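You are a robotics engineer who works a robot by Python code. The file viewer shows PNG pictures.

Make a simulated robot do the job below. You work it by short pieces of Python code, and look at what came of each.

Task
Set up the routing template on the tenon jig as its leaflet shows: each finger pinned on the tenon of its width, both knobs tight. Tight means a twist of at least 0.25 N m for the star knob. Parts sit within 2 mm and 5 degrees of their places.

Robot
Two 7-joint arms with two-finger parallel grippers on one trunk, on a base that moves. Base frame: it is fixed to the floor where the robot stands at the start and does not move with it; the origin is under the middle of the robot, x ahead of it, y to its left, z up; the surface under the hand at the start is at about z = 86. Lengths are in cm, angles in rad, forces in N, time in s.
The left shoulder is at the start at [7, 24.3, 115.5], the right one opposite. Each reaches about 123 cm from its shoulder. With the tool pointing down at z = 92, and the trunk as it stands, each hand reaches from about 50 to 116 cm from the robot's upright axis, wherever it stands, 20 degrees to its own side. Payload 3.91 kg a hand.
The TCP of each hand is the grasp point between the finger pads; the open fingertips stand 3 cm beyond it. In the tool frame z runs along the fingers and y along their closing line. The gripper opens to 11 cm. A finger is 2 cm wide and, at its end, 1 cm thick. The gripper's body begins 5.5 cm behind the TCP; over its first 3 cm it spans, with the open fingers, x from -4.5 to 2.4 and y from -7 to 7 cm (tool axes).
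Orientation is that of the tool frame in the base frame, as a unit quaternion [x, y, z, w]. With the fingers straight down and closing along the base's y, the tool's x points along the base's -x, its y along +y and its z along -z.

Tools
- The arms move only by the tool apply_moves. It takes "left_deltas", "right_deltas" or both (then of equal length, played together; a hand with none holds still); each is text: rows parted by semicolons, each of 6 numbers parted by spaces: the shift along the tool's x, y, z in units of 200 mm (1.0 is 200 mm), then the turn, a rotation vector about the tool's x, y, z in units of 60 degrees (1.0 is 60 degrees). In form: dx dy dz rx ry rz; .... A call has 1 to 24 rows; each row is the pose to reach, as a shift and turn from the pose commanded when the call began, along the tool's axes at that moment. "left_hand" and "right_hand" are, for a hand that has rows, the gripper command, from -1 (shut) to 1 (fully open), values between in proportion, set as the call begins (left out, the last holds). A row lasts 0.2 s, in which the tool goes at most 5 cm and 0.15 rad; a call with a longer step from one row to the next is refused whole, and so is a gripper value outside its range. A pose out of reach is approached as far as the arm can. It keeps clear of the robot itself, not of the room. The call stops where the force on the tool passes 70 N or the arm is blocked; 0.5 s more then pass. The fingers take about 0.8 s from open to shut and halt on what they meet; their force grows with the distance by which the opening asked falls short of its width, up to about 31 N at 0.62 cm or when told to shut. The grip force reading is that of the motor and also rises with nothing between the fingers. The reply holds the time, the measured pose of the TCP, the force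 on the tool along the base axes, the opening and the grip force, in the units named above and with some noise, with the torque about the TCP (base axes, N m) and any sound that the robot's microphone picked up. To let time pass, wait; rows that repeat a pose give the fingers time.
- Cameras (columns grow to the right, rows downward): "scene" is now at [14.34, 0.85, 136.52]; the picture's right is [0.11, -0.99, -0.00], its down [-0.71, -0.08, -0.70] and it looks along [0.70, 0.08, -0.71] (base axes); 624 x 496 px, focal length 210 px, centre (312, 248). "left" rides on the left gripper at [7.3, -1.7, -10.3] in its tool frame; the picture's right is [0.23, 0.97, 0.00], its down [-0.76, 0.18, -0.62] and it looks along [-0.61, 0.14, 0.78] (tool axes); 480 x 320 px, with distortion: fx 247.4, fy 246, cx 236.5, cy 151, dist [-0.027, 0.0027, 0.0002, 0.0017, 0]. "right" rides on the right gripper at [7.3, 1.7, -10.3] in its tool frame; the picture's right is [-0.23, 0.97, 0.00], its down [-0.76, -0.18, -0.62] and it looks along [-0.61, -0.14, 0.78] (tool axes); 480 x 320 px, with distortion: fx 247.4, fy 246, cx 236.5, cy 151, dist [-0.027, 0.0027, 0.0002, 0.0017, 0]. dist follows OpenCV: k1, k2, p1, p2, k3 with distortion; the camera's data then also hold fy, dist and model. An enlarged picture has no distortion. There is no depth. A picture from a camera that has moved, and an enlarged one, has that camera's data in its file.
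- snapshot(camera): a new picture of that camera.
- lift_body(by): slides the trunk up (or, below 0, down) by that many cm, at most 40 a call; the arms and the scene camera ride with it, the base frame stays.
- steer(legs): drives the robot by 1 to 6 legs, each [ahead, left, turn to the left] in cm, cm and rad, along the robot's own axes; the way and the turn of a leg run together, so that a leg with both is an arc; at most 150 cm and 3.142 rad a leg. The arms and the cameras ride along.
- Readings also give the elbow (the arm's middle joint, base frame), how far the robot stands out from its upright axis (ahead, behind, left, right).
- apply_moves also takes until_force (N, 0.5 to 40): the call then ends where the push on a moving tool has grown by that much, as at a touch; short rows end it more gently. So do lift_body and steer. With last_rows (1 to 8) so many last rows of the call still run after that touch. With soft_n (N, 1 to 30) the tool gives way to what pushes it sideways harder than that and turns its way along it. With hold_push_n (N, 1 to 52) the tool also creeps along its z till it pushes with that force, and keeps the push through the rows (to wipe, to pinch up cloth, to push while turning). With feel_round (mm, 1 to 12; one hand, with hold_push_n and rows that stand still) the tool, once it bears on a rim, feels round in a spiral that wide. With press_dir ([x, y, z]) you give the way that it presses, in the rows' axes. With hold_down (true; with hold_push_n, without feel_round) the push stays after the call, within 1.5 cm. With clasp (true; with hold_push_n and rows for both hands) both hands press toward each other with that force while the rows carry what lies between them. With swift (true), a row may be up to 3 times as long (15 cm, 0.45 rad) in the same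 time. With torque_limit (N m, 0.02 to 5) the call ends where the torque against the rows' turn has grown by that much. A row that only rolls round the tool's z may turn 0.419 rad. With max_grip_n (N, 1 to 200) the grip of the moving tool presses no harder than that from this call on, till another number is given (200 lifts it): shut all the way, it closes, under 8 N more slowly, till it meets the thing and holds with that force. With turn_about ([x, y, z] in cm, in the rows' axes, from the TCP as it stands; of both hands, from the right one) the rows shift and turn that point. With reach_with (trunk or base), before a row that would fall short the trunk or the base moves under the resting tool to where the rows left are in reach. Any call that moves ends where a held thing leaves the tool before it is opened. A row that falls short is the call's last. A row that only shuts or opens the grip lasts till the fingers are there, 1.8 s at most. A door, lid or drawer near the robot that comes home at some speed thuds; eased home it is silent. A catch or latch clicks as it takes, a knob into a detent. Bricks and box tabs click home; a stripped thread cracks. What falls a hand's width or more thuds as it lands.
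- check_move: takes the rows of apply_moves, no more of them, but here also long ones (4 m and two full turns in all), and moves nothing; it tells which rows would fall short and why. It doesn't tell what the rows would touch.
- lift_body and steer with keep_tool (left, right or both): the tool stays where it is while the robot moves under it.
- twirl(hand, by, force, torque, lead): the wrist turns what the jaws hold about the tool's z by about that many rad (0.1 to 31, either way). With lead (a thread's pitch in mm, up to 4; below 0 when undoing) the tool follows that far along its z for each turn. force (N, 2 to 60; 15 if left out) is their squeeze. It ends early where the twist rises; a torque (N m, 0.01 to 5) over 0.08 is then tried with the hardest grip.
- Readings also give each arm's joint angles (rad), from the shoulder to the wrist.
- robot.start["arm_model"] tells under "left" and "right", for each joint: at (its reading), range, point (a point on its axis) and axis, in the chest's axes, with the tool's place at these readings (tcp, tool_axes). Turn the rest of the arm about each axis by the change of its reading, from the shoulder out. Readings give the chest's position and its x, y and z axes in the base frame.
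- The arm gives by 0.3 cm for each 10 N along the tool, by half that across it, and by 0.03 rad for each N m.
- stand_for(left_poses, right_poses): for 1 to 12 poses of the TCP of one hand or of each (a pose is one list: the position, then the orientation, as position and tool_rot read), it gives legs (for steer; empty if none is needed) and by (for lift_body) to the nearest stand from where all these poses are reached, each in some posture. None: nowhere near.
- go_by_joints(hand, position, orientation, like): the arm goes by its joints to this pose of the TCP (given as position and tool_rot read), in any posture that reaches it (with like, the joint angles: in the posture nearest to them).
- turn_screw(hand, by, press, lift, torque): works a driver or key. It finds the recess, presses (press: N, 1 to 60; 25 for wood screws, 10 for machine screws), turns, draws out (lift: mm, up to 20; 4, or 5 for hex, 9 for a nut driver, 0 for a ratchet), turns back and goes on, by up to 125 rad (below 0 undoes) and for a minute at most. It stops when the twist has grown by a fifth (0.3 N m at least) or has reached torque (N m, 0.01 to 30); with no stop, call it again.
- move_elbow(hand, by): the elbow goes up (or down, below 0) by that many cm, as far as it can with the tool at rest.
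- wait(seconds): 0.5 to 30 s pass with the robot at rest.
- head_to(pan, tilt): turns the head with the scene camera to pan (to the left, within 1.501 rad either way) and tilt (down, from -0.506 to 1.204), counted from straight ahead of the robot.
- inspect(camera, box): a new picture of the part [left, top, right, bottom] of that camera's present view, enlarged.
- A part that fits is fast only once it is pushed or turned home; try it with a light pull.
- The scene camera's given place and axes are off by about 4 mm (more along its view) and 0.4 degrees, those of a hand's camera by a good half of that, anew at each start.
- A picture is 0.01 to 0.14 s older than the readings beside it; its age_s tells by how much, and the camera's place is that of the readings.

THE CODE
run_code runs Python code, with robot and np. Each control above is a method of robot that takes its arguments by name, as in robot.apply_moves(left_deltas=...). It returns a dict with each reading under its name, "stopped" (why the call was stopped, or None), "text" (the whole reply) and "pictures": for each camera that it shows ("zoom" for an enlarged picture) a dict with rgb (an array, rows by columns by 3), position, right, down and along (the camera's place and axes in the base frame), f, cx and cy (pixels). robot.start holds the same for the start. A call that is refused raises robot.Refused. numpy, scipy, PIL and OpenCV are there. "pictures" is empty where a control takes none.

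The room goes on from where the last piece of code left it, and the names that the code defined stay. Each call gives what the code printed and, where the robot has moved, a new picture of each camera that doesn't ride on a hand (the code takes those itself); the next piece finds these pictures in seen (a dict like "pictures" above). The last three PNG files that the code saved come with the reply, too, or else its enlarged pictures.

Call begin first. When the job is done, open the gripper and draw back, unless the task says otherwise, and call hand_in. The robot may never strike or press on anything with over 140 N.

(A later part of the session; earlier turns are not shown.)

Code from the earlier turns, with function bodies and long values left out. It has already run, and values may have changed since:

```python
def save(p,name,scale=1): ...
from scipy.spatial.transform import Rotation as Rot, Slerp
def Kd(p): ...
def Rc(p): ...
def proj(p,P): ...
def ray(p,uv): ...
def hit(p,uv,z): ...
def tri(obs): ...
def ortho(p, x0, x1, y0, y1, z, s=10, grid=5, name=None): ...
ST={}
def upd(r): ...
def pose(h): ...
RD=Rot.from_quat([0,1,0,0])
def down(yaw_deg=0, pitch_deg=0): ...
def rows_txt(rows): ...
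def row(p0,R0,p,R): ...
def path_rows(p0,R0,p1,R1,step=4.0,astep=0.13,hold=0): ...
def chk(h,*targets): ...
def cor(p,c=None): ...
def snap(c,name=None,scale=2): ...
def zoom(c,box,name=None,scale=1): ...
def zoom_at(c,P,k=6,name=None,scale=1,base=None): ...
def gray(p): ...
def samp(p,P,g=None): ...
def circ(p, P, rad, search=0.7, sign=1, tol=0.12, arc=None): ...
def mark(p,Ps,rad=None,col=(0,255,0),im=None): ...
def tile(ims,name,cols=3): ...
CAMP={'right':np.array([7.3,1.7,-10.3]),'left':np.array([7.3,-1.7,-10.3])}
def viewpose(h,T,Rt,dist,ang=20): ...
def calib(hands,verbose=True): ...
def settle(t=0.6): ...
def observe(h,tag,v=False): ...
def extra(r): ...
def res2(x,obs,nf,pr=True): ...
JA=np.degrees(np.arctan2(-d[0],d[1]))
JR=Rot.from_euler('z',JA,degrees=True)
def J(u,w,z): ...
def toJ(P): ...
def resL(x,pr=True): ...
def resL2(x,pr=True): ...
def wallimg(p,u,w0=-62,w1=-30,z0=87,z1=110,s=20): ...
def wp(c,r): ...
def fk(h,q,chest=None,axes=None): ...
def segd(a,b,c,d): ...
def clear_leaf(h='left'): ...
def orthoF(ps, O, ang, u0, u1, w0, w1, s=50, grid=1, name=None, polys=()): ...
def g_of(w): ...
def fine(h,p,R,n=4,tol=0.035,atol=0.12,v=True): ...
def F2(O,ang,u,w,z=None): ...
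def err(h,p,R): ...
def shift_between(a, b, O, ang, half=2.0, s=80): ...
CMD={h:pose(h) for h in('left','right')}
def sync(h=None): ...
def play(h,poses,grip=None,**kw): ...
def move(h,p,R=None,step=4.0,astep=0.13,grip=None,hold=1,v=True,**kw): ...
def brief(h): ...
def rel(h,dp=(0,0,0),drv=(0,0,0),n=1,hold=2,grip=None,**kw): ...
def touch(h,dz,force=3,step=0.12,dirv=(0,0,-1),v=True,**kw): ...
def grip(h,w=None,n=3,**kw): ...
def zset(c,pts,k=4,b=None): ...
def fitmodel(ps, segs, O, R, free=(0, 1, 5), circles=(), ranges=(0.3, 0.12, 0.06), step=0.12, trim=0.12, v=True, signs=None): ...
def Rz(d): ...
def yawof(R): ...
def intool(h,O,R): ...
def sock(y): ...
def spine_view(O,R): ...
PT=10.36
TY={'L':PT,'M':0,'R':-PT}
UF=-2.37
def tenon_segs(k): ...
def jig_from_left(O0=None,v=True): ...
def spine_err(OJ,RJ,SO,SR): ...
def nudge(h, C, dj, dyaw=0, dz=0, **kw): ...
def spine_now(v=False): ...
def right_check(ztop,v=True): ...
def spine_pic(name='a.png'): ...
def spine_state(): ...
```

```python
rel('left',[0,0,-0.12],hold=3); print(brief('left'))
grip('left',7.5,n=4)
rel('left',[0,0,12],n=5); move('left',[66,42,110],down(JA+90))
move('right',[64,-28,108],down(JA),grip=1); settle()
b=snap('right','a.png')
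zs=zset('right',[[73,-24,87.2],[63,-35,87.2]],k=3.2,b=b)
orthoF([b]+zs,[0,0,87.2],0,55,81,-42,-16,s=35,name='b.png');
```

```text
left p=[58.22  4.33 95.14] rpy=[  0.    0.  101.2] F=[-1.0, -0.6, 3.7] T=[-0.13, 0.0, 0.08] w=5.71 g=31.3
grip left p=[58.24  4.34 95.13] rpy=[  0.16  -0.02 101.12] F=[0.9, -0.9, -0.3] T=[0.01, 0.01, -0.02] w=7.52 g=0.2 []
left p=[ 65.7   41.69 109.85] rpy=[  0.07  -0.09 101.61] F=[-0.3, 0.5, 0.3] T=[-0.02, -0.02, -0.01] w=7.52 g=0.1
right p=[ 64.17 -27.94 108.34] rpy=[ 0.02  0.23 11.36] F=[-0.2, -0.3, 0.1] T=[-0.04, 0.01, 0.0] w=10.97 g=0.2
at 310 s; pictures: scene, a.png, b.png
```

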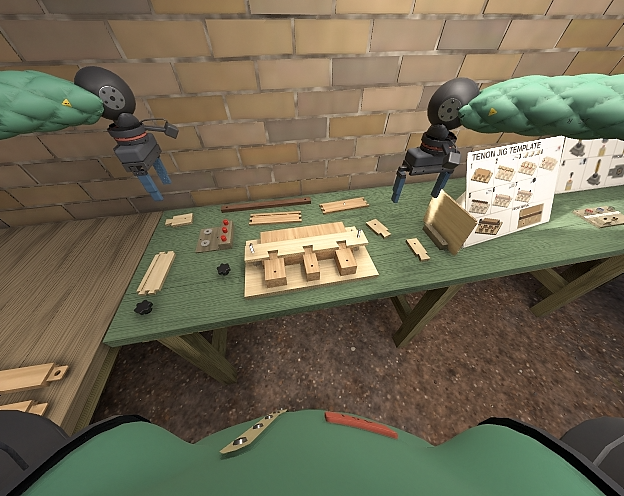

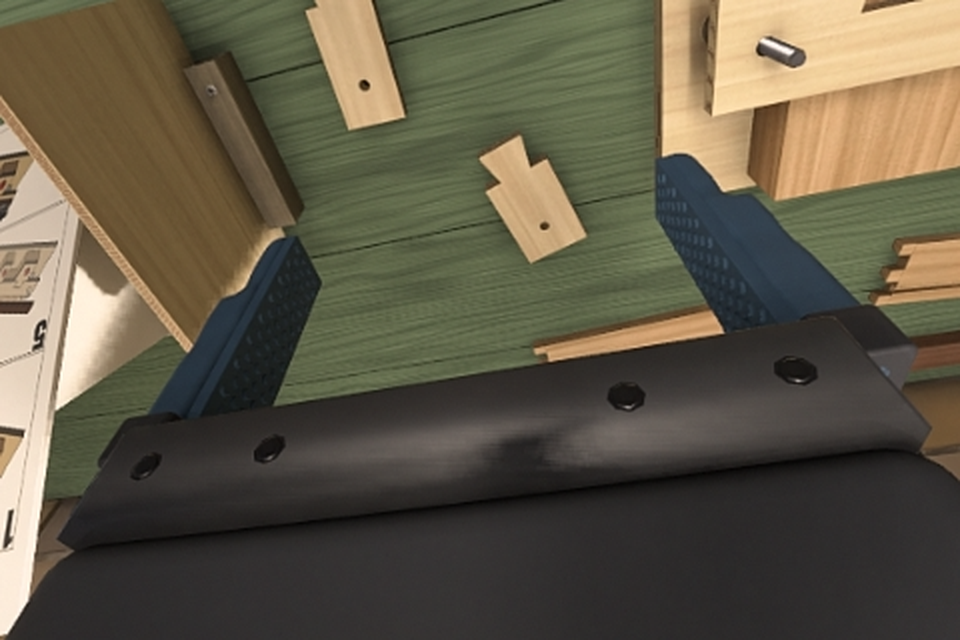

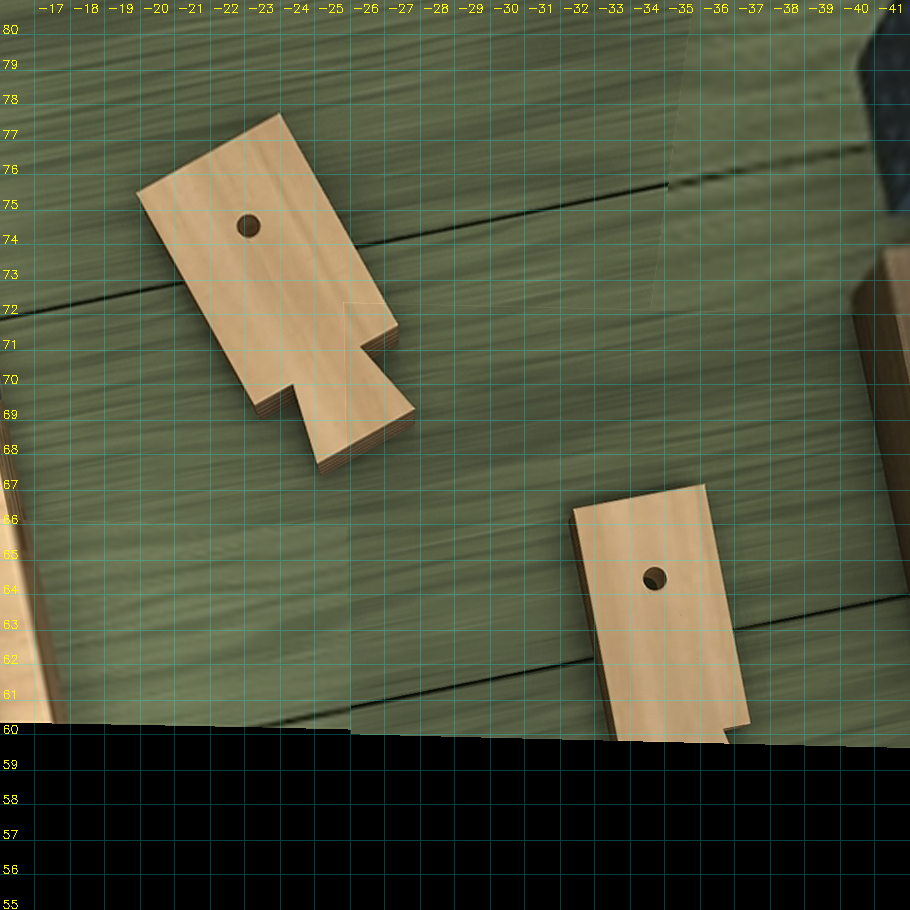

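```python
FS=4.56; FE=6.82; NH=1.08; TH=1.575
def finger_segs(w):
    h=w/2
    return [((UF,-h),(FS,-h)),((FS,-h),(FS,-NH)),((FS,-NH),(FE,-TH)),((FE,-TH),(FE,TH)),((FE,TH),(FS,NH)),((FS,NH),(FS,h)),((FS,h),(UF,h)),((UF,h),(UF,-h))]
FC=[((0,0),0.34)]
FA,RA,E=fitmodel(zs[:1],finger_segs(4.6),[74.53,-23.1,87.2],Rz(209),circles=FC); print(FA,yawof(RA))
FB,RB,E2=fitmodel(zs[1:],finger_segs(3.72),[64.45,-34.72,87.2],Rz(190.7),circles=FC); print(FB,yawof(RB))
def tool_for_finger(Rf,near):
    y=yawof(Rf)+180
    y=y+360*round((near-y)/360); return y
GX=2.4
y=tool_for_finger(RA,0); G=FA+RA.apply([GX,0,0]); print(y,G)
move('right',[G[0],G[1],98],down(y),grip=g_of(7)); move('right',[G[0],G[1],92.5],step=1.5); settle()
b=snap('right','a.png'); zs=zset('right',[FA+RA.apply(q) for q in[(5,0,0),(0,0,0)]],k=3,b=b)
O,R_,E=fitmodel(zs,finger_segs(4.6),FA,RA,circles=FC,free=(0,1,2,5)); print(O,yawof(R_))
orthoF([b]+zs,O,yawof(R_),-4,8,-5,5,s=70,grid=0,polys=[E],name='b.png');
```

```text
fit n=176 med=0.011 per edge [None, 0.022, 0.027, None, 0.001, 0.008, 0.011, 0.004, -0.005]
[ 74.573 -23.135  87.2  ] -151.10398460202157
fit n=115 med=0.007 per edge [None, None, None, None, -0.034, 0.044, 0.001, 0.004, 0.007]
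[ 64.498 -34.746  87.2  ] -169.12314185399296
28.89601539797843 [ 72.472 -24.295  87.2  ]
right p=[ 72.57 -24.28  98.1 ] rpy=[-0.08  0.14 28.71] F=[-0.1, -0.1, 0.0] T=[-0.03, -0.04, 0.01] w=6.94 g=0.1
right p=[ 72.58 -24.18  92.47] rpy=[-0.08  0.14 28.71] F=[-0.4, -0.1, 0.2] T=[0.0, -0.02, -0.02] w=6.94 g=0.0
fit n=264 med=0.003 per edge [0.003, -0.016, -0.003, 0.004, -0.003, -0.005, 0.002, None, 0.011]
[ 74.607 -23.042  87.453] -150.87525158910128
at 314 s; pictures: scene, a.png, b.png
```

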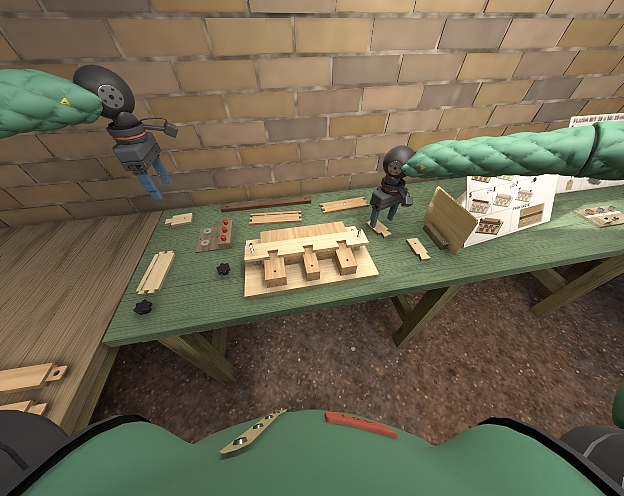

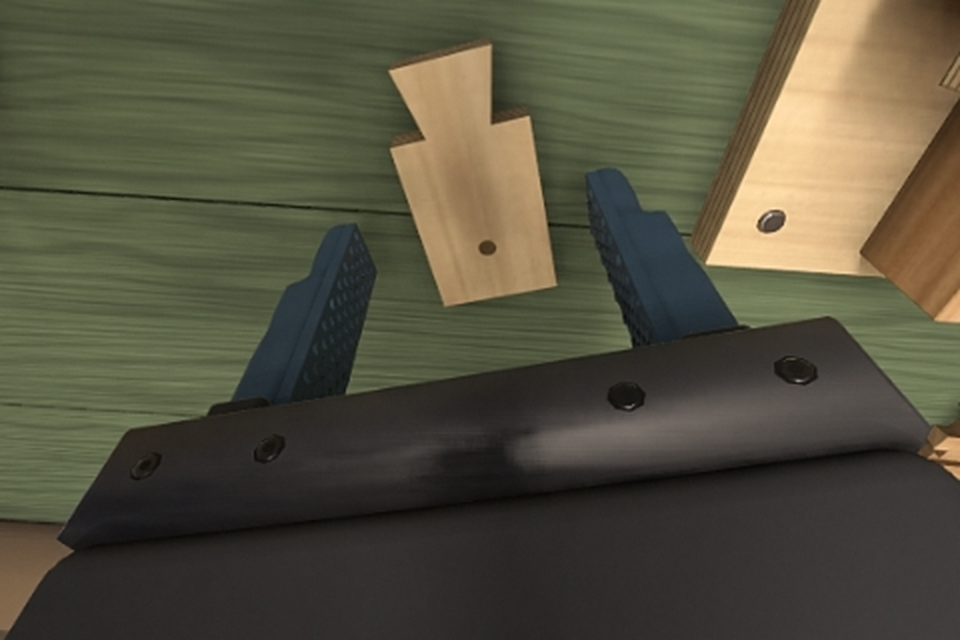

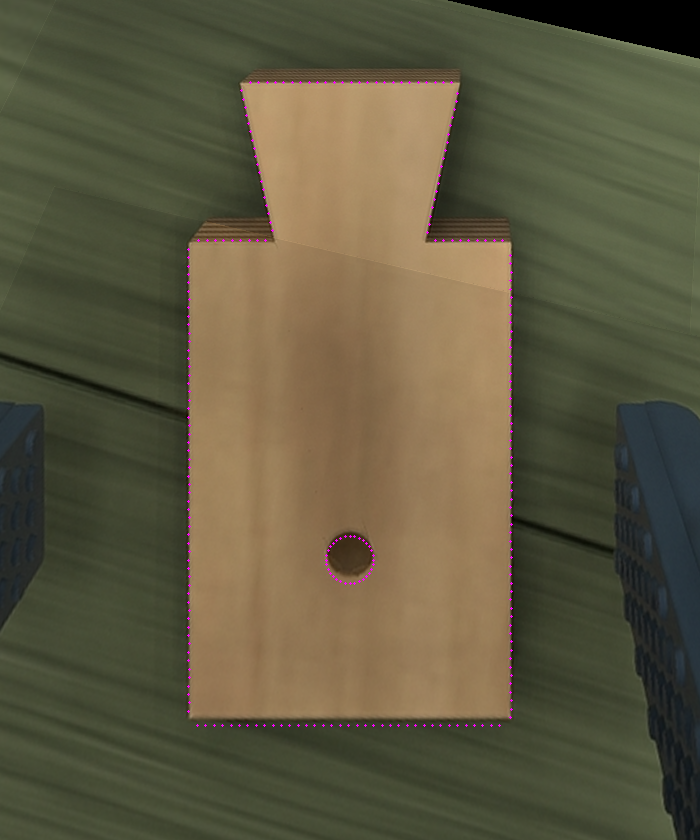

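```python
FS=4.55; FE=6.84; NH=1.10; TH=1.60; TW={'L':5.54,'M':3.75,'R':4.66}
O,R_,E=fitmodel(zs,finger_segs(TW['R']),FA,RA,circles=FC,free=(0,1,2,5)); print(O,yawof(R_))
def pick_flat(h,G,yaw,zc=89.0):
    move(h,[G[0],G[1],zc+1.3],down(yaw),step=1.0,until_force=8)
    touch(h,1.8,force=3)
    z0=pose(h)[0][2]
    rel(h,[0,0,0.12]); grip(h,None,n=5)
    return z0
G=O+R_.apply([GX,0,0]); y=tool_for_finger(R_,0)
z0=pick_flat('right',G,y)
def finger_view(h,O,R_): return zset(h,[O+R_.apply(q) for q in[(6,0,0),(0,0,0)]],k=3.3)
def finger_inhand(h,O,R_,w,free=(0,1,2,5),name=None):
    zs=finger_view(h,O,R_); hh=w/2; s=finger_segs(w)
    segs=s[1:6]+[s[7],((UF,-hh),(0.6,-hh)),((0.6,hh),(UF,hh))]
    O,R_,E=fitmodel(zs,segs,O,R_,circles=FC,free=free)
    T=intool(h,O,R_); print('in tool',T[0],(Rot.from_euler('x',180,degrees=True)*T[1]).as_euler('xyz',degrees=True),'world',O)
    if name: orthoF(zs,O,yawof(R_),-4,8,-5,5,s=70,grid=0,polys=[E],name=name)
    return T
def held(h,T):
    p,Rt_=pose(h); return p+Rt_.apply(T[0]),Rt_*T[1]
FT_=finger_inhand('right',O,R_,TW['R'])
rel('right',[0,0,3],n=3); settle()
FT_=finger_inhand('right',*held('right',FT_),TW['R'],name='a.png')
FT6=finger_inhand('right',*held('right',FT_),TW['R'],free=(0,1,2,3,4,5))
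```

```text
fit n=315 med=0.006 per edge [-0.0, -0.018, -0.006, -0.0, -0.007, -0.006, -0.0, -0.001, -0.012]
[ 74.67  -23.034  87.237] -150.87029299777288
right p=[ 72.61 -24.18  90.34] rpy=[-0.19  0.17 29.18] F=[0.8, -0.4, 1.2] T=[-0.01, -0.01, -0.01] w=6.94 g=0.0
touch right p=[ 72.42 -24.27  88.96] rpy=[-0.08  0.14 29.32] F=[0.6, -1.0, 1.2] T=[0.05, -0.01, -0.01] w=6.93 g=0.0 STOP: stopped in row 15 (right hand): the force on the tool changed by as much as was asked; the
grip right p=[ 72.58 -24.27  89.13] rpy=[-0.14 -0.08 29.29] F=[-0.8, 0.5, -0.3] T=[0.0, -0.05, 0.01] w=4.56 g=30.7 []
fit n=190 med=0.006 per edge [-0.018, -0.0, 0.0, 0.0, -0.012, -0.0, 0.006, 0.006, -0.018]
in tool [-2.289 -0.017  1.892] [-0.14  -0.082 -0.173] world [ 74.59  -23.167  87.242]
fit n=159 med=0.011 per edge [-0.023, 0.002, 0.001, 0.016, -0.021, 0.001, 0.002, -0.007, 0.01]
in tool [-2.254  0.089  1.514] [-0.14  -0.081  0.25 ] world [ 74.426 -23.022  90.769]
fit n=158 med=0.006 per edge [-0.044, 0.001, -0.0, 0.002, 0.011, 0.0, 0.004, -0.006, 0.001]
in tool [-2.227  0.095  1.466] [-0.654 -0.609  0.248] world [ 74.399 -23.03   90.817]
at 322 s; pictures: scene, a.png
```

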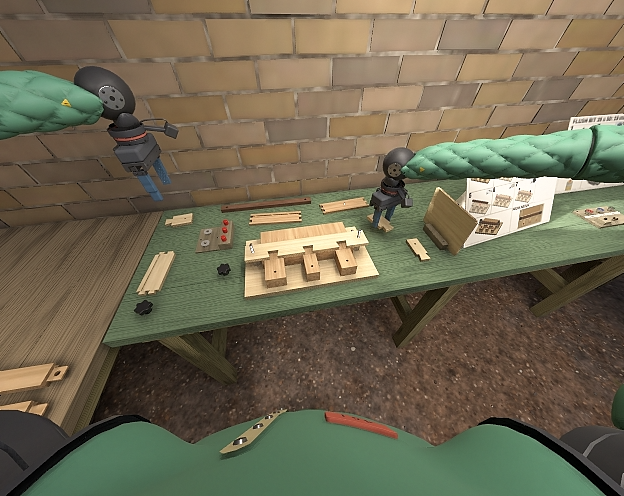

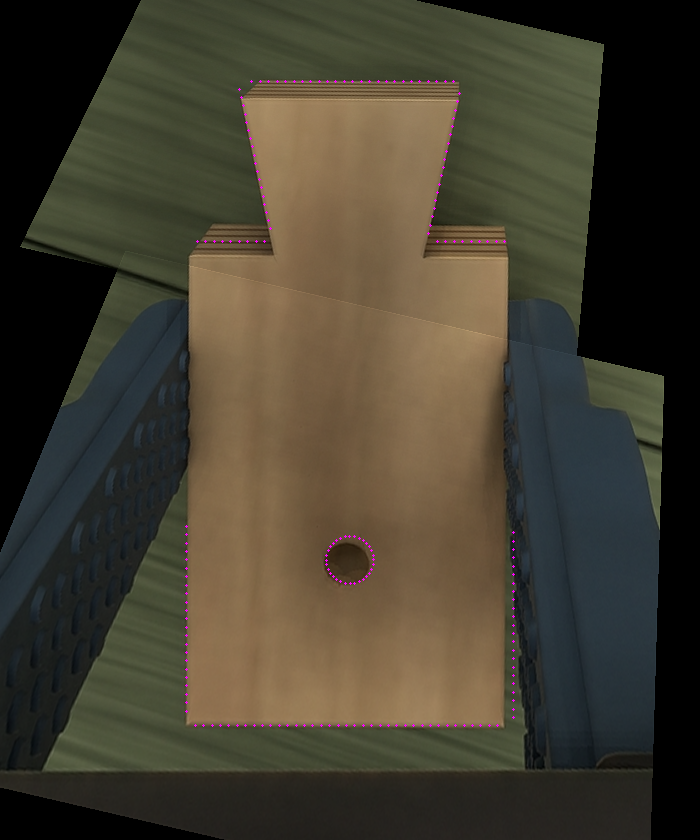

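```python
def finger_inhand(h,O,R_,w,free=(0,1,2,5),name=None,ranges=(0.07,0.05)):
    zs=finger_view(h,O,R_); hh=w/2; s=finger_segs(w)
    segs=s[1:6]+[s[7],((UF,-hh),(0.6,-hh)),((0.6,hh),(UF,hh))]
    O,R_,E=fitmodel(zs,segs,O,R_,circles=FC,free=free,ranges=ranges)
    T=intool(h,O,R_); print('in tool',T[0],(Rot.from_euler('x',180,degrees=True)*T[1]).as_euler('xyz',degrees=True),'world',O)
    if name: orthoF(zs,O,yawof(R_),-4,8,-5,5,s=70,grid=0,polys=[E],name=name)
    return T
FT_=(np.array([-2.289,-0.017,1.892]),Rot.from_euler('x',180,degrees=True)*Rot.from_euler('xyz',[-0.14,-0.08,-0.17],degrees=True))
FT_=finger_inhand('right',*held('right',FT_),TW['R'],name='a.png')
FT6=finger_inhand('right',*held('right',FT_),TW['R'],free=(0,1,2,3,4,5))
rel('right',[0,0,15],n=5)
def goal_tool(T,O,Rp):
    Rt_=Rp*T[1].inv(); return O-Rt_.apply(T[0]),Rt_
pg,Rg=goal_tool(FT_,J(0,TY['R'],97),JR); yg=(Rg*RD.inv()).as_euler('xyz',degrees=True)[2]; print(pg,yg)
move('right',[62,-20,108],down(-70)); move('right',[pg[0],pg[1],104],down(yg)); move('right',[pg[0],pg[1],96.7],step=1.5,until_force=5); settle()
b=snap('right','b.png')
```

```text
fit n=96 med=0.003 per edge [0.014, None, -0.002, -0.002, -0.002, None, 0.002, 0.002, -0.028]
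in tool [-2.328 -0.013  1.866] [-0.14  -0.08  -0.075] world [ 74.541 -23.075  90.417]
fit n=102 med=0.005 per edge [0.007, None, -0.0, 0.005, -0.002, None, 0.001, -0.001, -0.002]
in tool [-2.302 -0.014  1.865] [ 0.435 -0.982  0.051] world [ 74.519 -23.089  90.418]
[55.609 -9.151 98.863] -168.46380891022392
right p=[ 61.78 -20.11 107.83] rpy=[  0.16  -0.03 -70.05] F=[-0.1, -0.2, -0.6] T=[-0.03, -0.01, -0.03] w=4.56 g=30.5
right p=[ 55.51  -8.97 104.11] rpy=[   0.01    0.11 -168.29] F=[0.1, -0.8, 0.4] T=[0.0, -0.03, -0.05] w=4.56 g=31.0
right p=[55.48 -9.38 96.7 ] rpy=[   0.01    0.11 -168.18] F=[0.2, 0.5, -0.1] T=[0.0, 0.01, -0.02] w=4.56 g=31.3
at 334 s; pictures: scene, a.png, b.png
```

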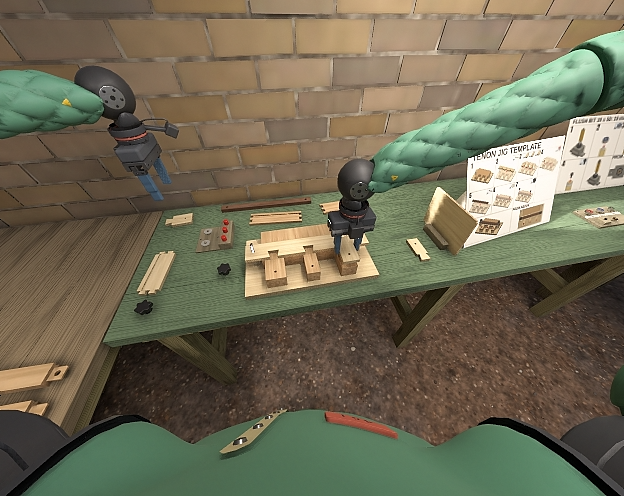

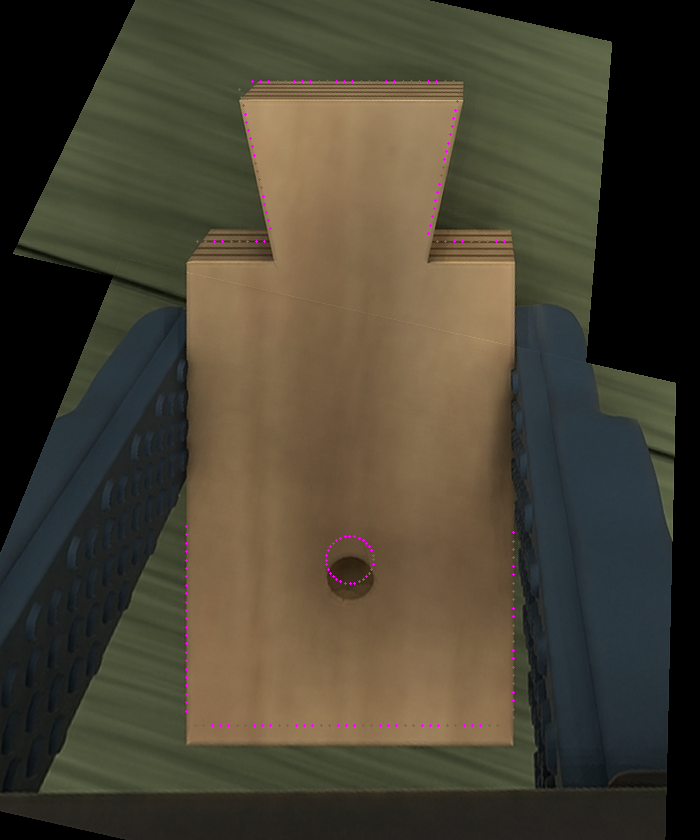

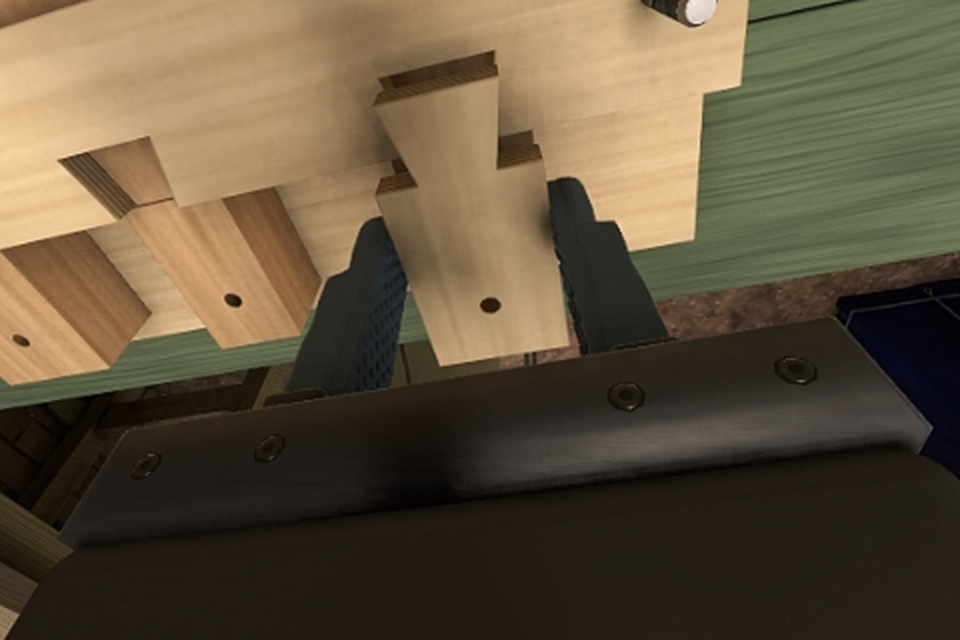

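```python
def finger_inhand(h,O,R_,w,free=(0,1,2,5),name=None,ranges=(0.07,0.05)):
    zs=finger_view(h,O,R_); hh=w/2; s=finger_segs(w)
    c=circ(zs[-1],O,0.335,search=0.6,tol=0.06); print('hole',c[0]-O,c[1:]); O=c[0]
    segs=s[1:6]+[s[7],((UF,-hh),(0.6,-hh)),((0.6,hh),(UF,hh))]
    O,R_,E=fitmodel(zs,segs,O,R_,circles=[((0,0),0.335)],free=free,ranges=ranges)
    T=intool(h,O,R_); print('in tool',T[0],(Rot.from_euler('x',180,degrees=True)*T[1]).as_euler('xyz',degrees=True),'world',O)
    if name: orthoF(zs,O,yawof(R_),-4,8,-5,5,s=70,grid=0,polys=[E],name=name)
    return T
FT_=finger_inhand('right',*held('right',FT_),TW['R'],name='a.png')
FT6=finger_inhand('right',*held('right',FT_),TW['R'],free=(0,1,2,3,4,5))
ZS=93.0
def socket_view(h,k): return zset(h,[J(6.8,TY[k],ZS),J(4.6,TY[k]+5,ZS),J(4.6,TY[k]-5,ZS),J(5.6,TY[k]+10.36,ZS),J(5.6,TY[k]-10.36,ZS)],k=4)
zs=socket_view('right','R')
orthoF(zs,J(0,TY['R'],ZS),JA,1,10,-8,14,s=60,name='b.png');
```

```text
hole [-0.015  0.089  0.   ] (np.float64(0.33), 0.0039, 9.0)
fit n=178 med=0.004 per edge [-0.015, -0.005, 0.0, -0.008, -0.024, -0.002, -0.002, -0.001, -0.005]
in tool [-2.339 -0.108  1.896] [-0.14  -0.08  -0.076] world [53.183 -9.763 94.799]
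hole [-0.01 -0.    0.  ] (np.float64(0.331), 0.0025, 8.9)
fit n=176 med=0.003 per edge [-0.026, -0.003, 0.004, -0.002, -0.032, -0.002, -0.002, -0.002, -0.002]
in tool [-2.344 -0.111  1.909] [-0.082  0.113 -0.086] world [53.176 -9.761 94.787]
at 334 s; pictures: a.png, b.png
```

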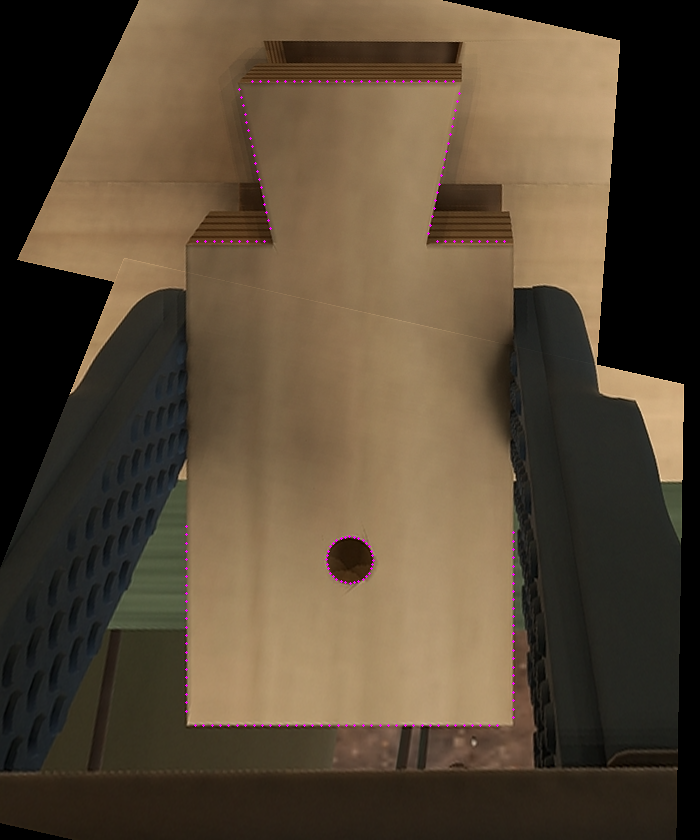

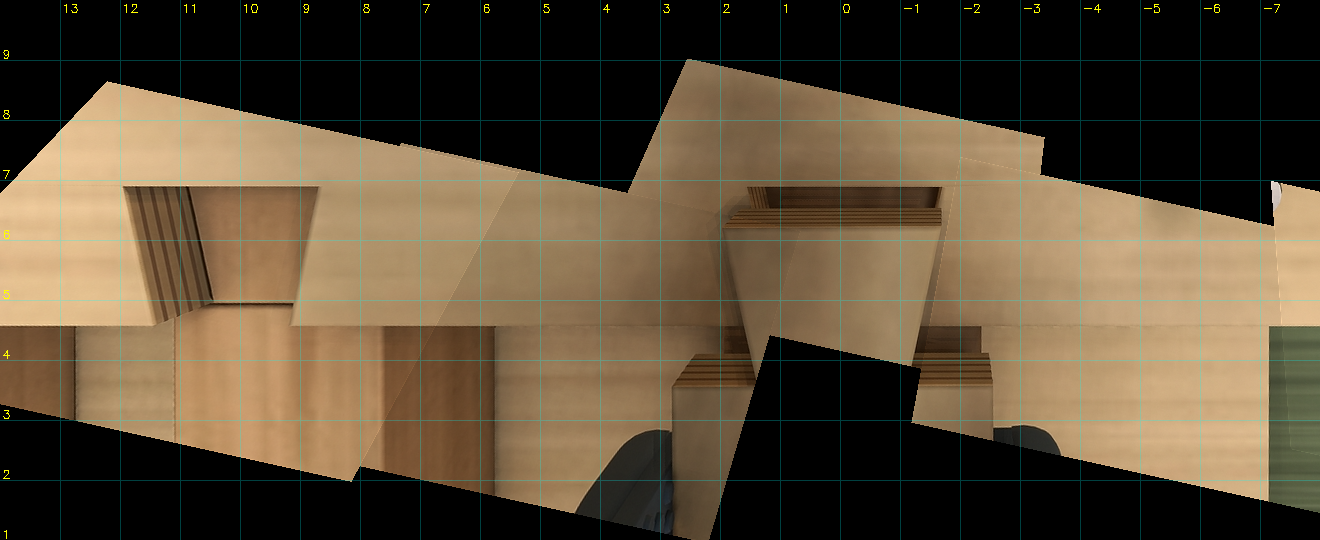

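```python
MT={'left':np.array([[0.2268,0.9739,0],[-0.7618,0.1774,-0.623],[-0.6067,0.1413,0.7823]]),'right':np.array([[-0.2268,0.9739,0],[-0.7618,-0.1774,-0.623],[-0.6067,-0.1413,0.7823]])}
def campose(h,p=None):
    p=(p or snap(h))['raw']; Rt_=Rot.from_matrix(Rc(p).T@MT[h]); return np.array(p['position'])-Rt_.apply(CAMP[h]),Rt_
def cmp_(h):
    a,Ra=campose(h); b,Rb=pose(h); print(h,'cam-derived',a,'read',b,'diff',a-b,np.degrees((Ra*Rb.inv()).as_rotvec()),'cmd',CMD[h][0]-a)
cmp_('right'); 
for i in range(6):
    rel('left',[1.3*(-1)**(i//2),1.1*(-1)**i,0.7],[0,0,20*(-1)**i],n=3); cmp_('left'); settle(); cmp_('left')
cmp_('right')
```

```text
right cam-derived [55.597 -9.25  96.7  ] read [55.49 -9.39 96.7 ] diff [ 0.107  0.14  -0.   ] [-0.051  0.115 -0.064] cmd [-0.027  0.03   0.   ]
left cam-derived [ 67.054  42.819 110.543] read [ 66.93  42.77 110.68] diff [ 0.124  0.049 -0.137] [-0.054 -0.119  0.042] cmd [0.156 0.188 0.112]
left cam-derived [ 67.057  42.794 110.564] read [ 66.93  42.75 110.7 ] diff [ 0.127  0.044 -0.136] [-0.084  0.033  0.014] cmd [0.153 0.213 0.091]
left cam-derived [ 68.258  41.65  111.377] read [ 68.22  41.6  111.49] diff [ 0.038  0.05  -0.113] [ 0.13  -0.04  -0.096] cmd [ 0.252  0.257 -0.022]
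left cam-derived [ 68.276  41.663 111.356] read [ 68.24  41.62 111.47] diff [ 0.036  0.043 -0.114] [-0.036 -0.061 -0.148] cmd [ 0.234  0.244 -0.001]
left cam-derived [ 66.973  42.965 112.008] read [ 67.14  42.85 112.06] diff [-0.167  0.115 -0.052] [ 0.024  0.02  -0.02 ] cmd [0.237 0.042 0.047]
left cam-derived [ 66.953  42.959 112.025] read [ 67.12  42.84 112.08] diff [-0.167  0.119 -0.055] [0.175 0.041 0.018] cmd [0.257 0.048 0.03 ]
left cam-derived [ 65.917  41.688 112.633] read [ 65.75  41.61 112.73] diff [ 0.167  0.078 -0.097] [0.011 0.211 0.083] cmd [-0.007  0.219  0.122]
left cam-derived [ 65.925  41.681 112.642] read [ 65.75  41.6  112.74] diff [ 0.175  0.081 -0.098] [ 0.03  -0.105  0.016] cmd [-0.015  0.226  0.113]
left cam-derived [ 67.013  42.945 113.392] read [ 67.09  42.78 113.52] diff [-0.077  0.165 -0.128] [0.065 0.08  0.004] cmd [0.197 0.062 0.063]
left cam-derived [ 67.033  42.947 113.364] read [ 67.11  42.78 113.5 ] diff [-0.077  0.167 -0.136] [0.084 0.075 0.011] cmd [0.177 0.06  0.091]
left cam-derived [ 68.344  41.819 114.214] read [ 68.4   41.7  114.38] diff [-0.056  0.119 -0.166] [-0.066 -0.106 -0.05 ] cmd [ 0.166  0.088 -0.059]
left cam-derived [ 68.36   41.834 114.184] read [ 68.42  41.71 114.35] diff [-0.06   0.124 -0.166] [ 0.005 -0.004 -0.038] cmd [ 0.15   0.073 -0.029]
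right cam-derived [55.597 -9.25  96.7  ] read [55.49 -9.39 96.7 ] diff [ 0.107  0.14  -0.   ] [-0.048  0.115 -0.064] cmd [-0.027  0.03   0.   ]
at 345 s; pictures: scene
```

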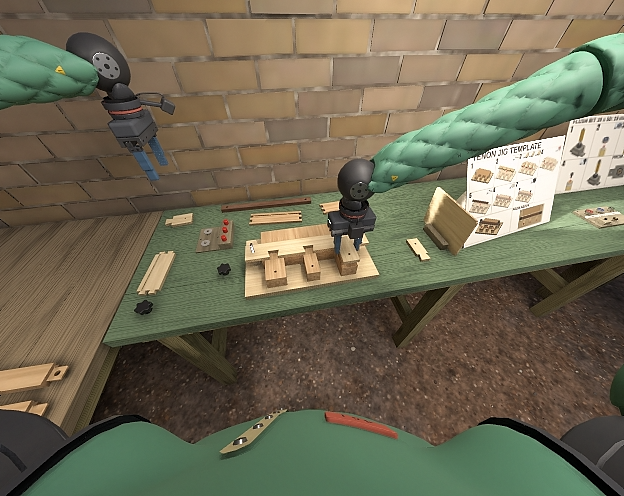

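```python
def intool(h,O,R):
    p,Rt_=campose(h); return Rt_.inv().apply(O-p),Rt_.inv()*R
def held(h,T):
    p,Rt_=campose(h); return p+Rt_.apply(T[0]),Rt_*T[1]
FT_=finger_inhand('right',np.array([53.183,-9.763,94.8]),JR,TW['R'])
# spine model about a socket, in finger-like frame (origin where the finger's hole belongs, top plane)
S0_=4.57; S1_=6.90; SN=1.14; SI=1.63
def sock_segs(y): return [((S0_,y+SN),(S1_,y+SI)),((S1_,y+SI),(S1_,y-SI)),((S1_,y-SI),(S0_,y-SN))]
def socket_fit(h,k,O0=None,name=None,nb=None,v=True,free=(0,1,2,5)):
    zs=socket_view(h,k); segs=[((S1_,1.5),(S1_,-1.5))]
    nb={'R':[1],'M':[1,-1],'L':[-1]}[k] if nb is None else nb
    for s_ in(1,-1):
        far=PT-SN if (TY[k]+s_*PT in TY.values()) else 8.0
        segs.append(((S0_,s_*3.3),(S0_,s_*far)))
    for s_ in nb: segs+=sock_segs(s_*PT)
    if k in 'LR': s_=1 if k=='L' else -1
    O=J(0,TY[k],ZS) if O0 is None else O0
    # corners of the target socket fix the side position
    segs+=[((S1_-0.42,SI-0.09),(S1_+0.1,SI+0.02)),((S1_-0.42,-SI+0.09),(S1_+0.1,-SI-0.02))]
    O,R_,E=fitmodel(zs,segs,O,JR,ranges=(0.2,0.1,0.05),v=False,step=0.06)
    O,R_,E=fitmodel(zs,segs,O,R_,free=free,ranges=(0.06,0.05),v=v,step=0.06)
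    if name: orthoF(zs,O,yawof(R_),2,9,-13,13,s=60,grid=0,polys=[E],name=name)
    return O,R_
def finger_err(h,T,O,R_):
    Of,Rf=held(h,T); c=np.array([5.7,0,0]); e=R_.inv().apply(Of+Rf.apply(c)-O-R_.apply(c)); dy=(yawof(Rf)-yawof(R_)+180)%360-180
    print('tail err',e,'dyaw %.2f'%dy,'tilt',Rf.as_euler('xyz',degrees=True)[:2]); return Of+Rf.apply(c),e,dy
O,R_=socket_fit('right','R',name='a.png'); print(toJ(O),yawof(R_)-JA)
C,e,dy=finger_err('right',FT_,O,R_)
```

```text
hole [-0.009 -0.001  0.   ] (np.float64(0.331), 0.0047, 9.1)
fit n=176 med=0.004 per edge [-0.026, -0.002, 0.004, -0.002, -0.026, -0.002, -0.002, -0.002, -0.002]
in tool [-2.477  0.008  1.918] [ 0.036 -0.008  0.023] world [53.174 -9.763 94.783]
fit n=377 med=0.005 per edge [0.005, -0.002, -0.018, 0.029, -0.002, 0.003, None, 0.006]
[ -0.017 -10.382  92.957] 0.004774482971820149
tail err [-0.161 -0.078  1.826] dyaw 0.31 tilt [0. 0.]
at 345 s; pictures: a.png
```

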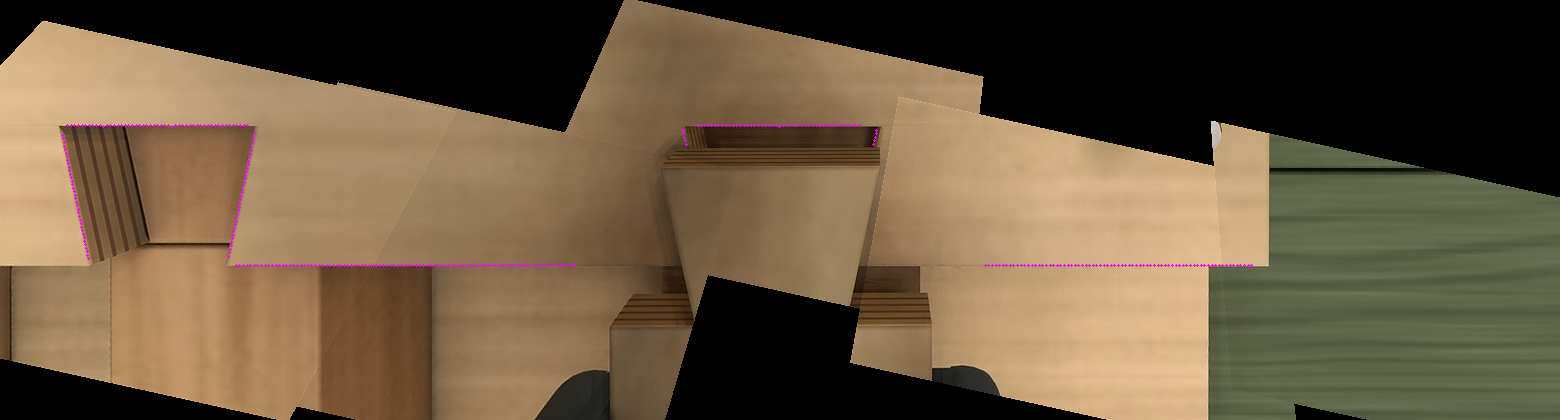

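```python
def servo_finger(h,k,T,zgap,n=6,tol=0.035,gain=0.7,nb=None):
    O=None
    for i in range(n):
        O,R_=socket_fit(h,k,O0=None if O is None else np.r_[O[:2],ZS],v=False,nb=nb); C,e,dy=finger_err(h,T,O,R_)
        dz=0 if zgap is None else (1.2+zgap-e[2])
        if abs(e[:2]).max()<tol and abs(dy)<0.3 and abs(dz)<0.15: print('aligned',brief(h)); return True,e
        if i==n-1: break
        nudge(h,C,-e[:2]*(1 if abs(e[:2]).max()>0.3 else gain),-dy*0.5 if abs(dy)>0.15 else 0,dz*(0.8 if abs(dz)>0.08 else 0)); settle(0.5); print('   F',ST[h+'_mean force'],ST[h+'_wrist_torque'])
    return False,e
servo_finger('right','R',FT_,0.15,n=8)
```

```text
tail err [-0.163 -0.075  1.82 ] dyaw 0.31 tilt [0. 0.]
   F [0.11, 0.13, -0.32] [0.06, 0.02, -0.01]
tail err [ 0.073 -0.059  1.51 ] dyaw -0.16 tilt [-0.052  0.093]
   F [-0.37, -0.23, -0.26] [-0.03, 0.0, 0.01]
tail err [-0.006 -0.006  1.357] dyaw -0.14 tilt [-0.15   0.056]
aligned right p=[55.6  -9.1  96.08] rpy=[   0.11   -0.01 -168.98] F=[0.2, -0.9, -0.3] T=[-0.03, 0.0, 0.01] w=4.56 g=31.1
at 348 s; pictures: scene, 833_zoom.png, 834_zoom.png, 835_zoom.png
```

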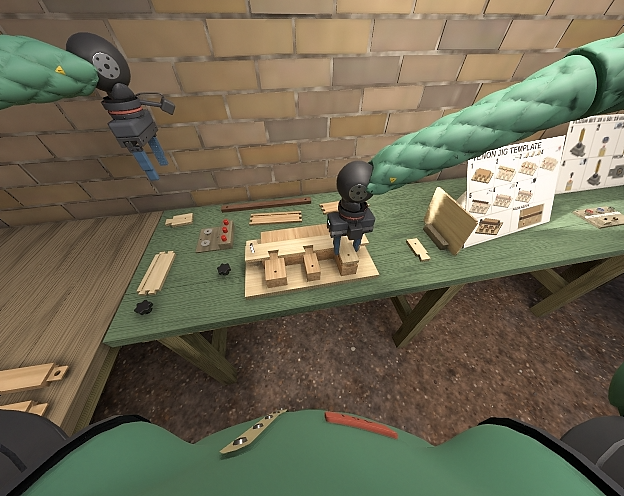

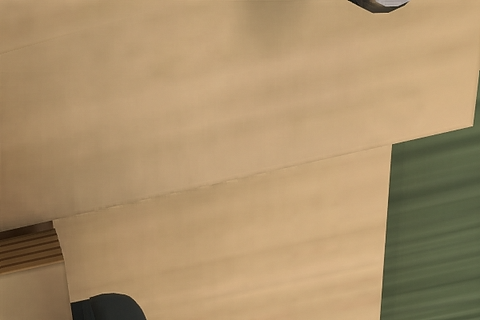

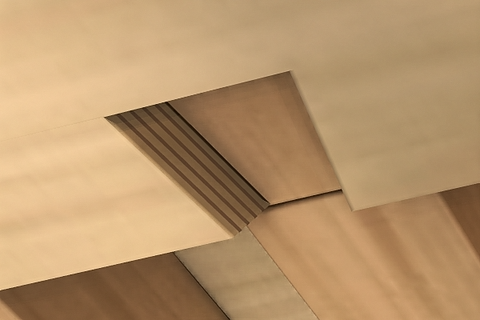

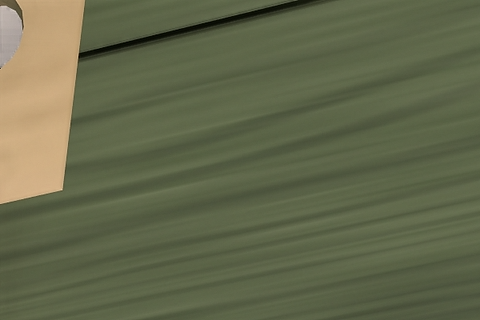

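```python
def mF(h): return np.array(ST.get(h+'_mean force',ST[h+'_contact_force']))
def creep(h,step,n,fmax=2.0,v=True):
    for i in range(n):
        rel(h,[0,0,-step],hold=4); F=mF(h)
        if v: print('  z %.2f'%campose(h)[0][2],'F',F,'T',ST[h+'_wrist_torque'])
        if F[2]>fmax: return True
    return False
creep('right',0.12,5)
O,R_=socket_fit('right','R'); C,e,dy=finger_err('right',FT_,O,R_)
z=zoom_at('right',C,k=4,name='a.png',scale=2)
```

```text
z 96.15 F [-0.43 -0.69  1.16] T [0.01, -0.03, -0.01]
  z 96.13 F [-0.8  -0.3   5.45] T [0.07, -0.07, 0.0]
fit n=384 med=0.003 per edge [0.002, -0.003, -0.013, 0.011, -0.003, 0.024, None, -0.0]
tail err [0.023 0.07  1.275] dyaw -0.15 tilt [ 0.036 -0.28 ]
at 350 s; pictures: scene, a.png
```

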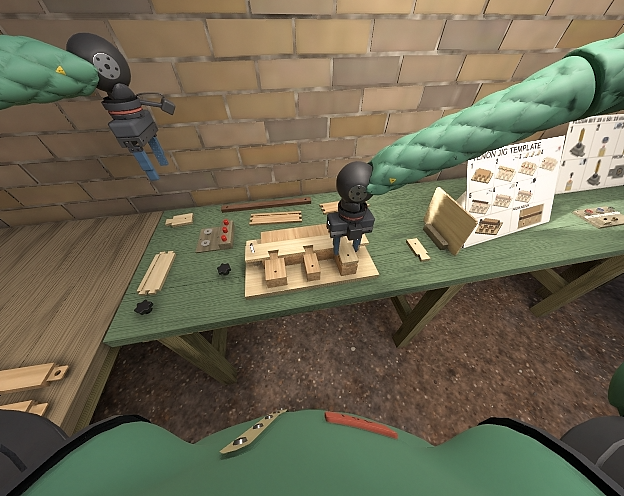

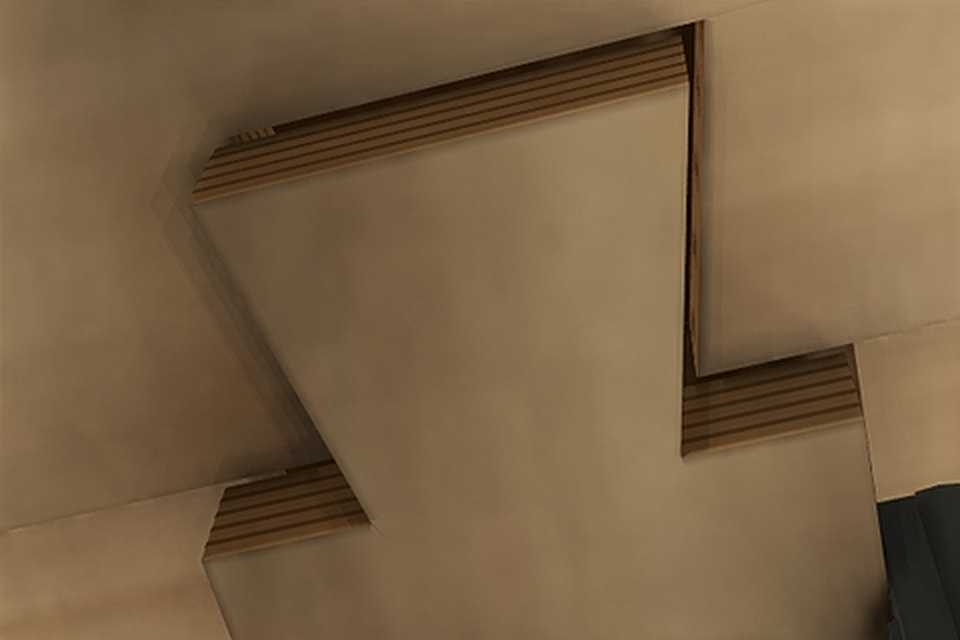

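```python
def seek_finger(h,k,T,n=8,bias=(-0.015,0),nb=None):
    for i in range(n):
        O,R_=socket_fit(h,k,v=False,nb=nb); C,e,dy=finger_err(h,T,O,R_); F=mF(h); print('   F',F,ST[h+'_wrist_torque'])
        if e[2]<1.05: return True
        d=-(e[:2]-bias)*0.7
        dz=-0.1 if F[2]<1 else (0.06 if F[2]>4.5 else 0)
        if F[2]<1 and abs(d).max()<0.03: d=d*0
        nudge(h,C,d,0,dz); settle(0.5)
    return False
print(seek_finger('right','R',FT_))
z=zoom_at('right',C,k=4,name='a.png',scale=2)
```

```text
tail err [0.02  0.072 1.27 ] dyaw -0.15 tilt [ 0.036 -0.28 ]
   F [-0.8  -0.3   5.45] [0.07, -0.07, 0.0]
tail err [-0.122  0.147  1.036] dyaw 0.86 tilt [-0.183  0.106]
   F [ 0.03  0.39 -0.05] [-0.01, 0.0, 0.01]
True
at 351 s; pictures: scene, a.png
```

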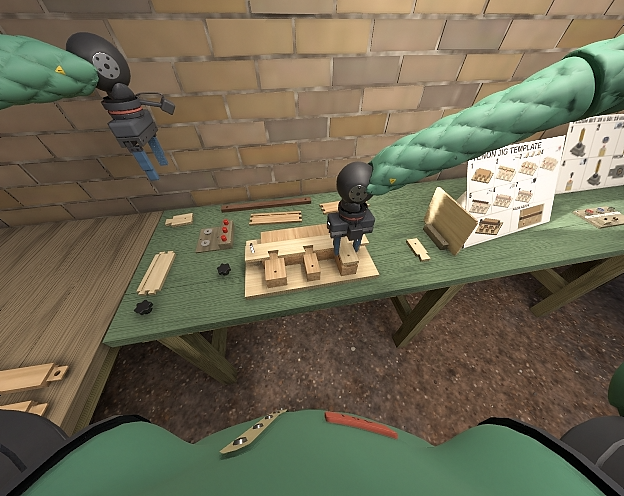

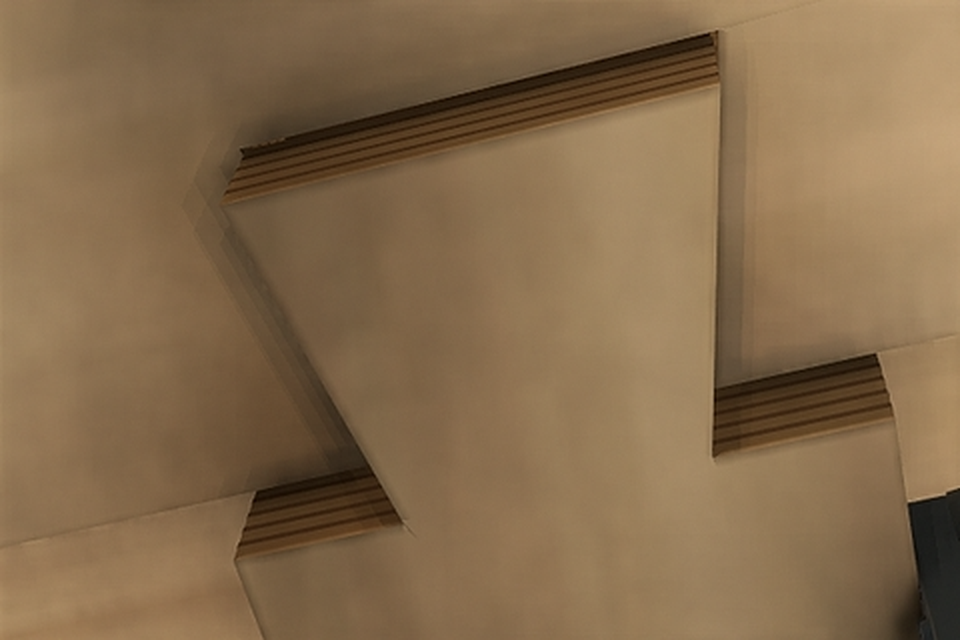

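```python
creep('right',0.15,9,fmax=4)
z=zoom_at('right',C,k=4,name='a.png',scale=2); print(brief('right'))
```

```text
z 95.91 F [ 0.44 -0.21 -0.31] T [-0.02, -0.05, -0.06]
  z 95.68 F [ 0.02  0.32 -0.44] T [0.0, 0.01, 0.02]
  z 95.65 F [ 0.07  0.81 -0.33] T [0.01, 0.0, 0.02]
  z 95.45 F [ 0.04  0.13 -0.6 ] T [-0.01, 0.01, 0.01]
  z 95.37 F [-0.3   0.43 -0.29] T [0.02, 0.02, -0.01]
  z 95.15 F [ 0.05 -0.02 -0.27] T [0.01, 0.03, -0.01]
  z 94.97 F [ 0.09 -0.28 -0.17] T [-0.01, -0.01, -0.02]
  z 94.99 F [ 0.72 -0.06  2.81] T [0.04, 0.19, -0.01]
  z 94.99 F [ 0.45 -0.47  6.09] T [0.01, 0.2, 0.01]
right p=[55.7  -9.13 94.88] rpy=[  -0.14   -0.22 -168.86] F=[0.7, 0.4, 6.1] T=[0.01, 0.2, 0.01] w=4.56 g=30.6
at 361 s; pictures: scene, a.png
```

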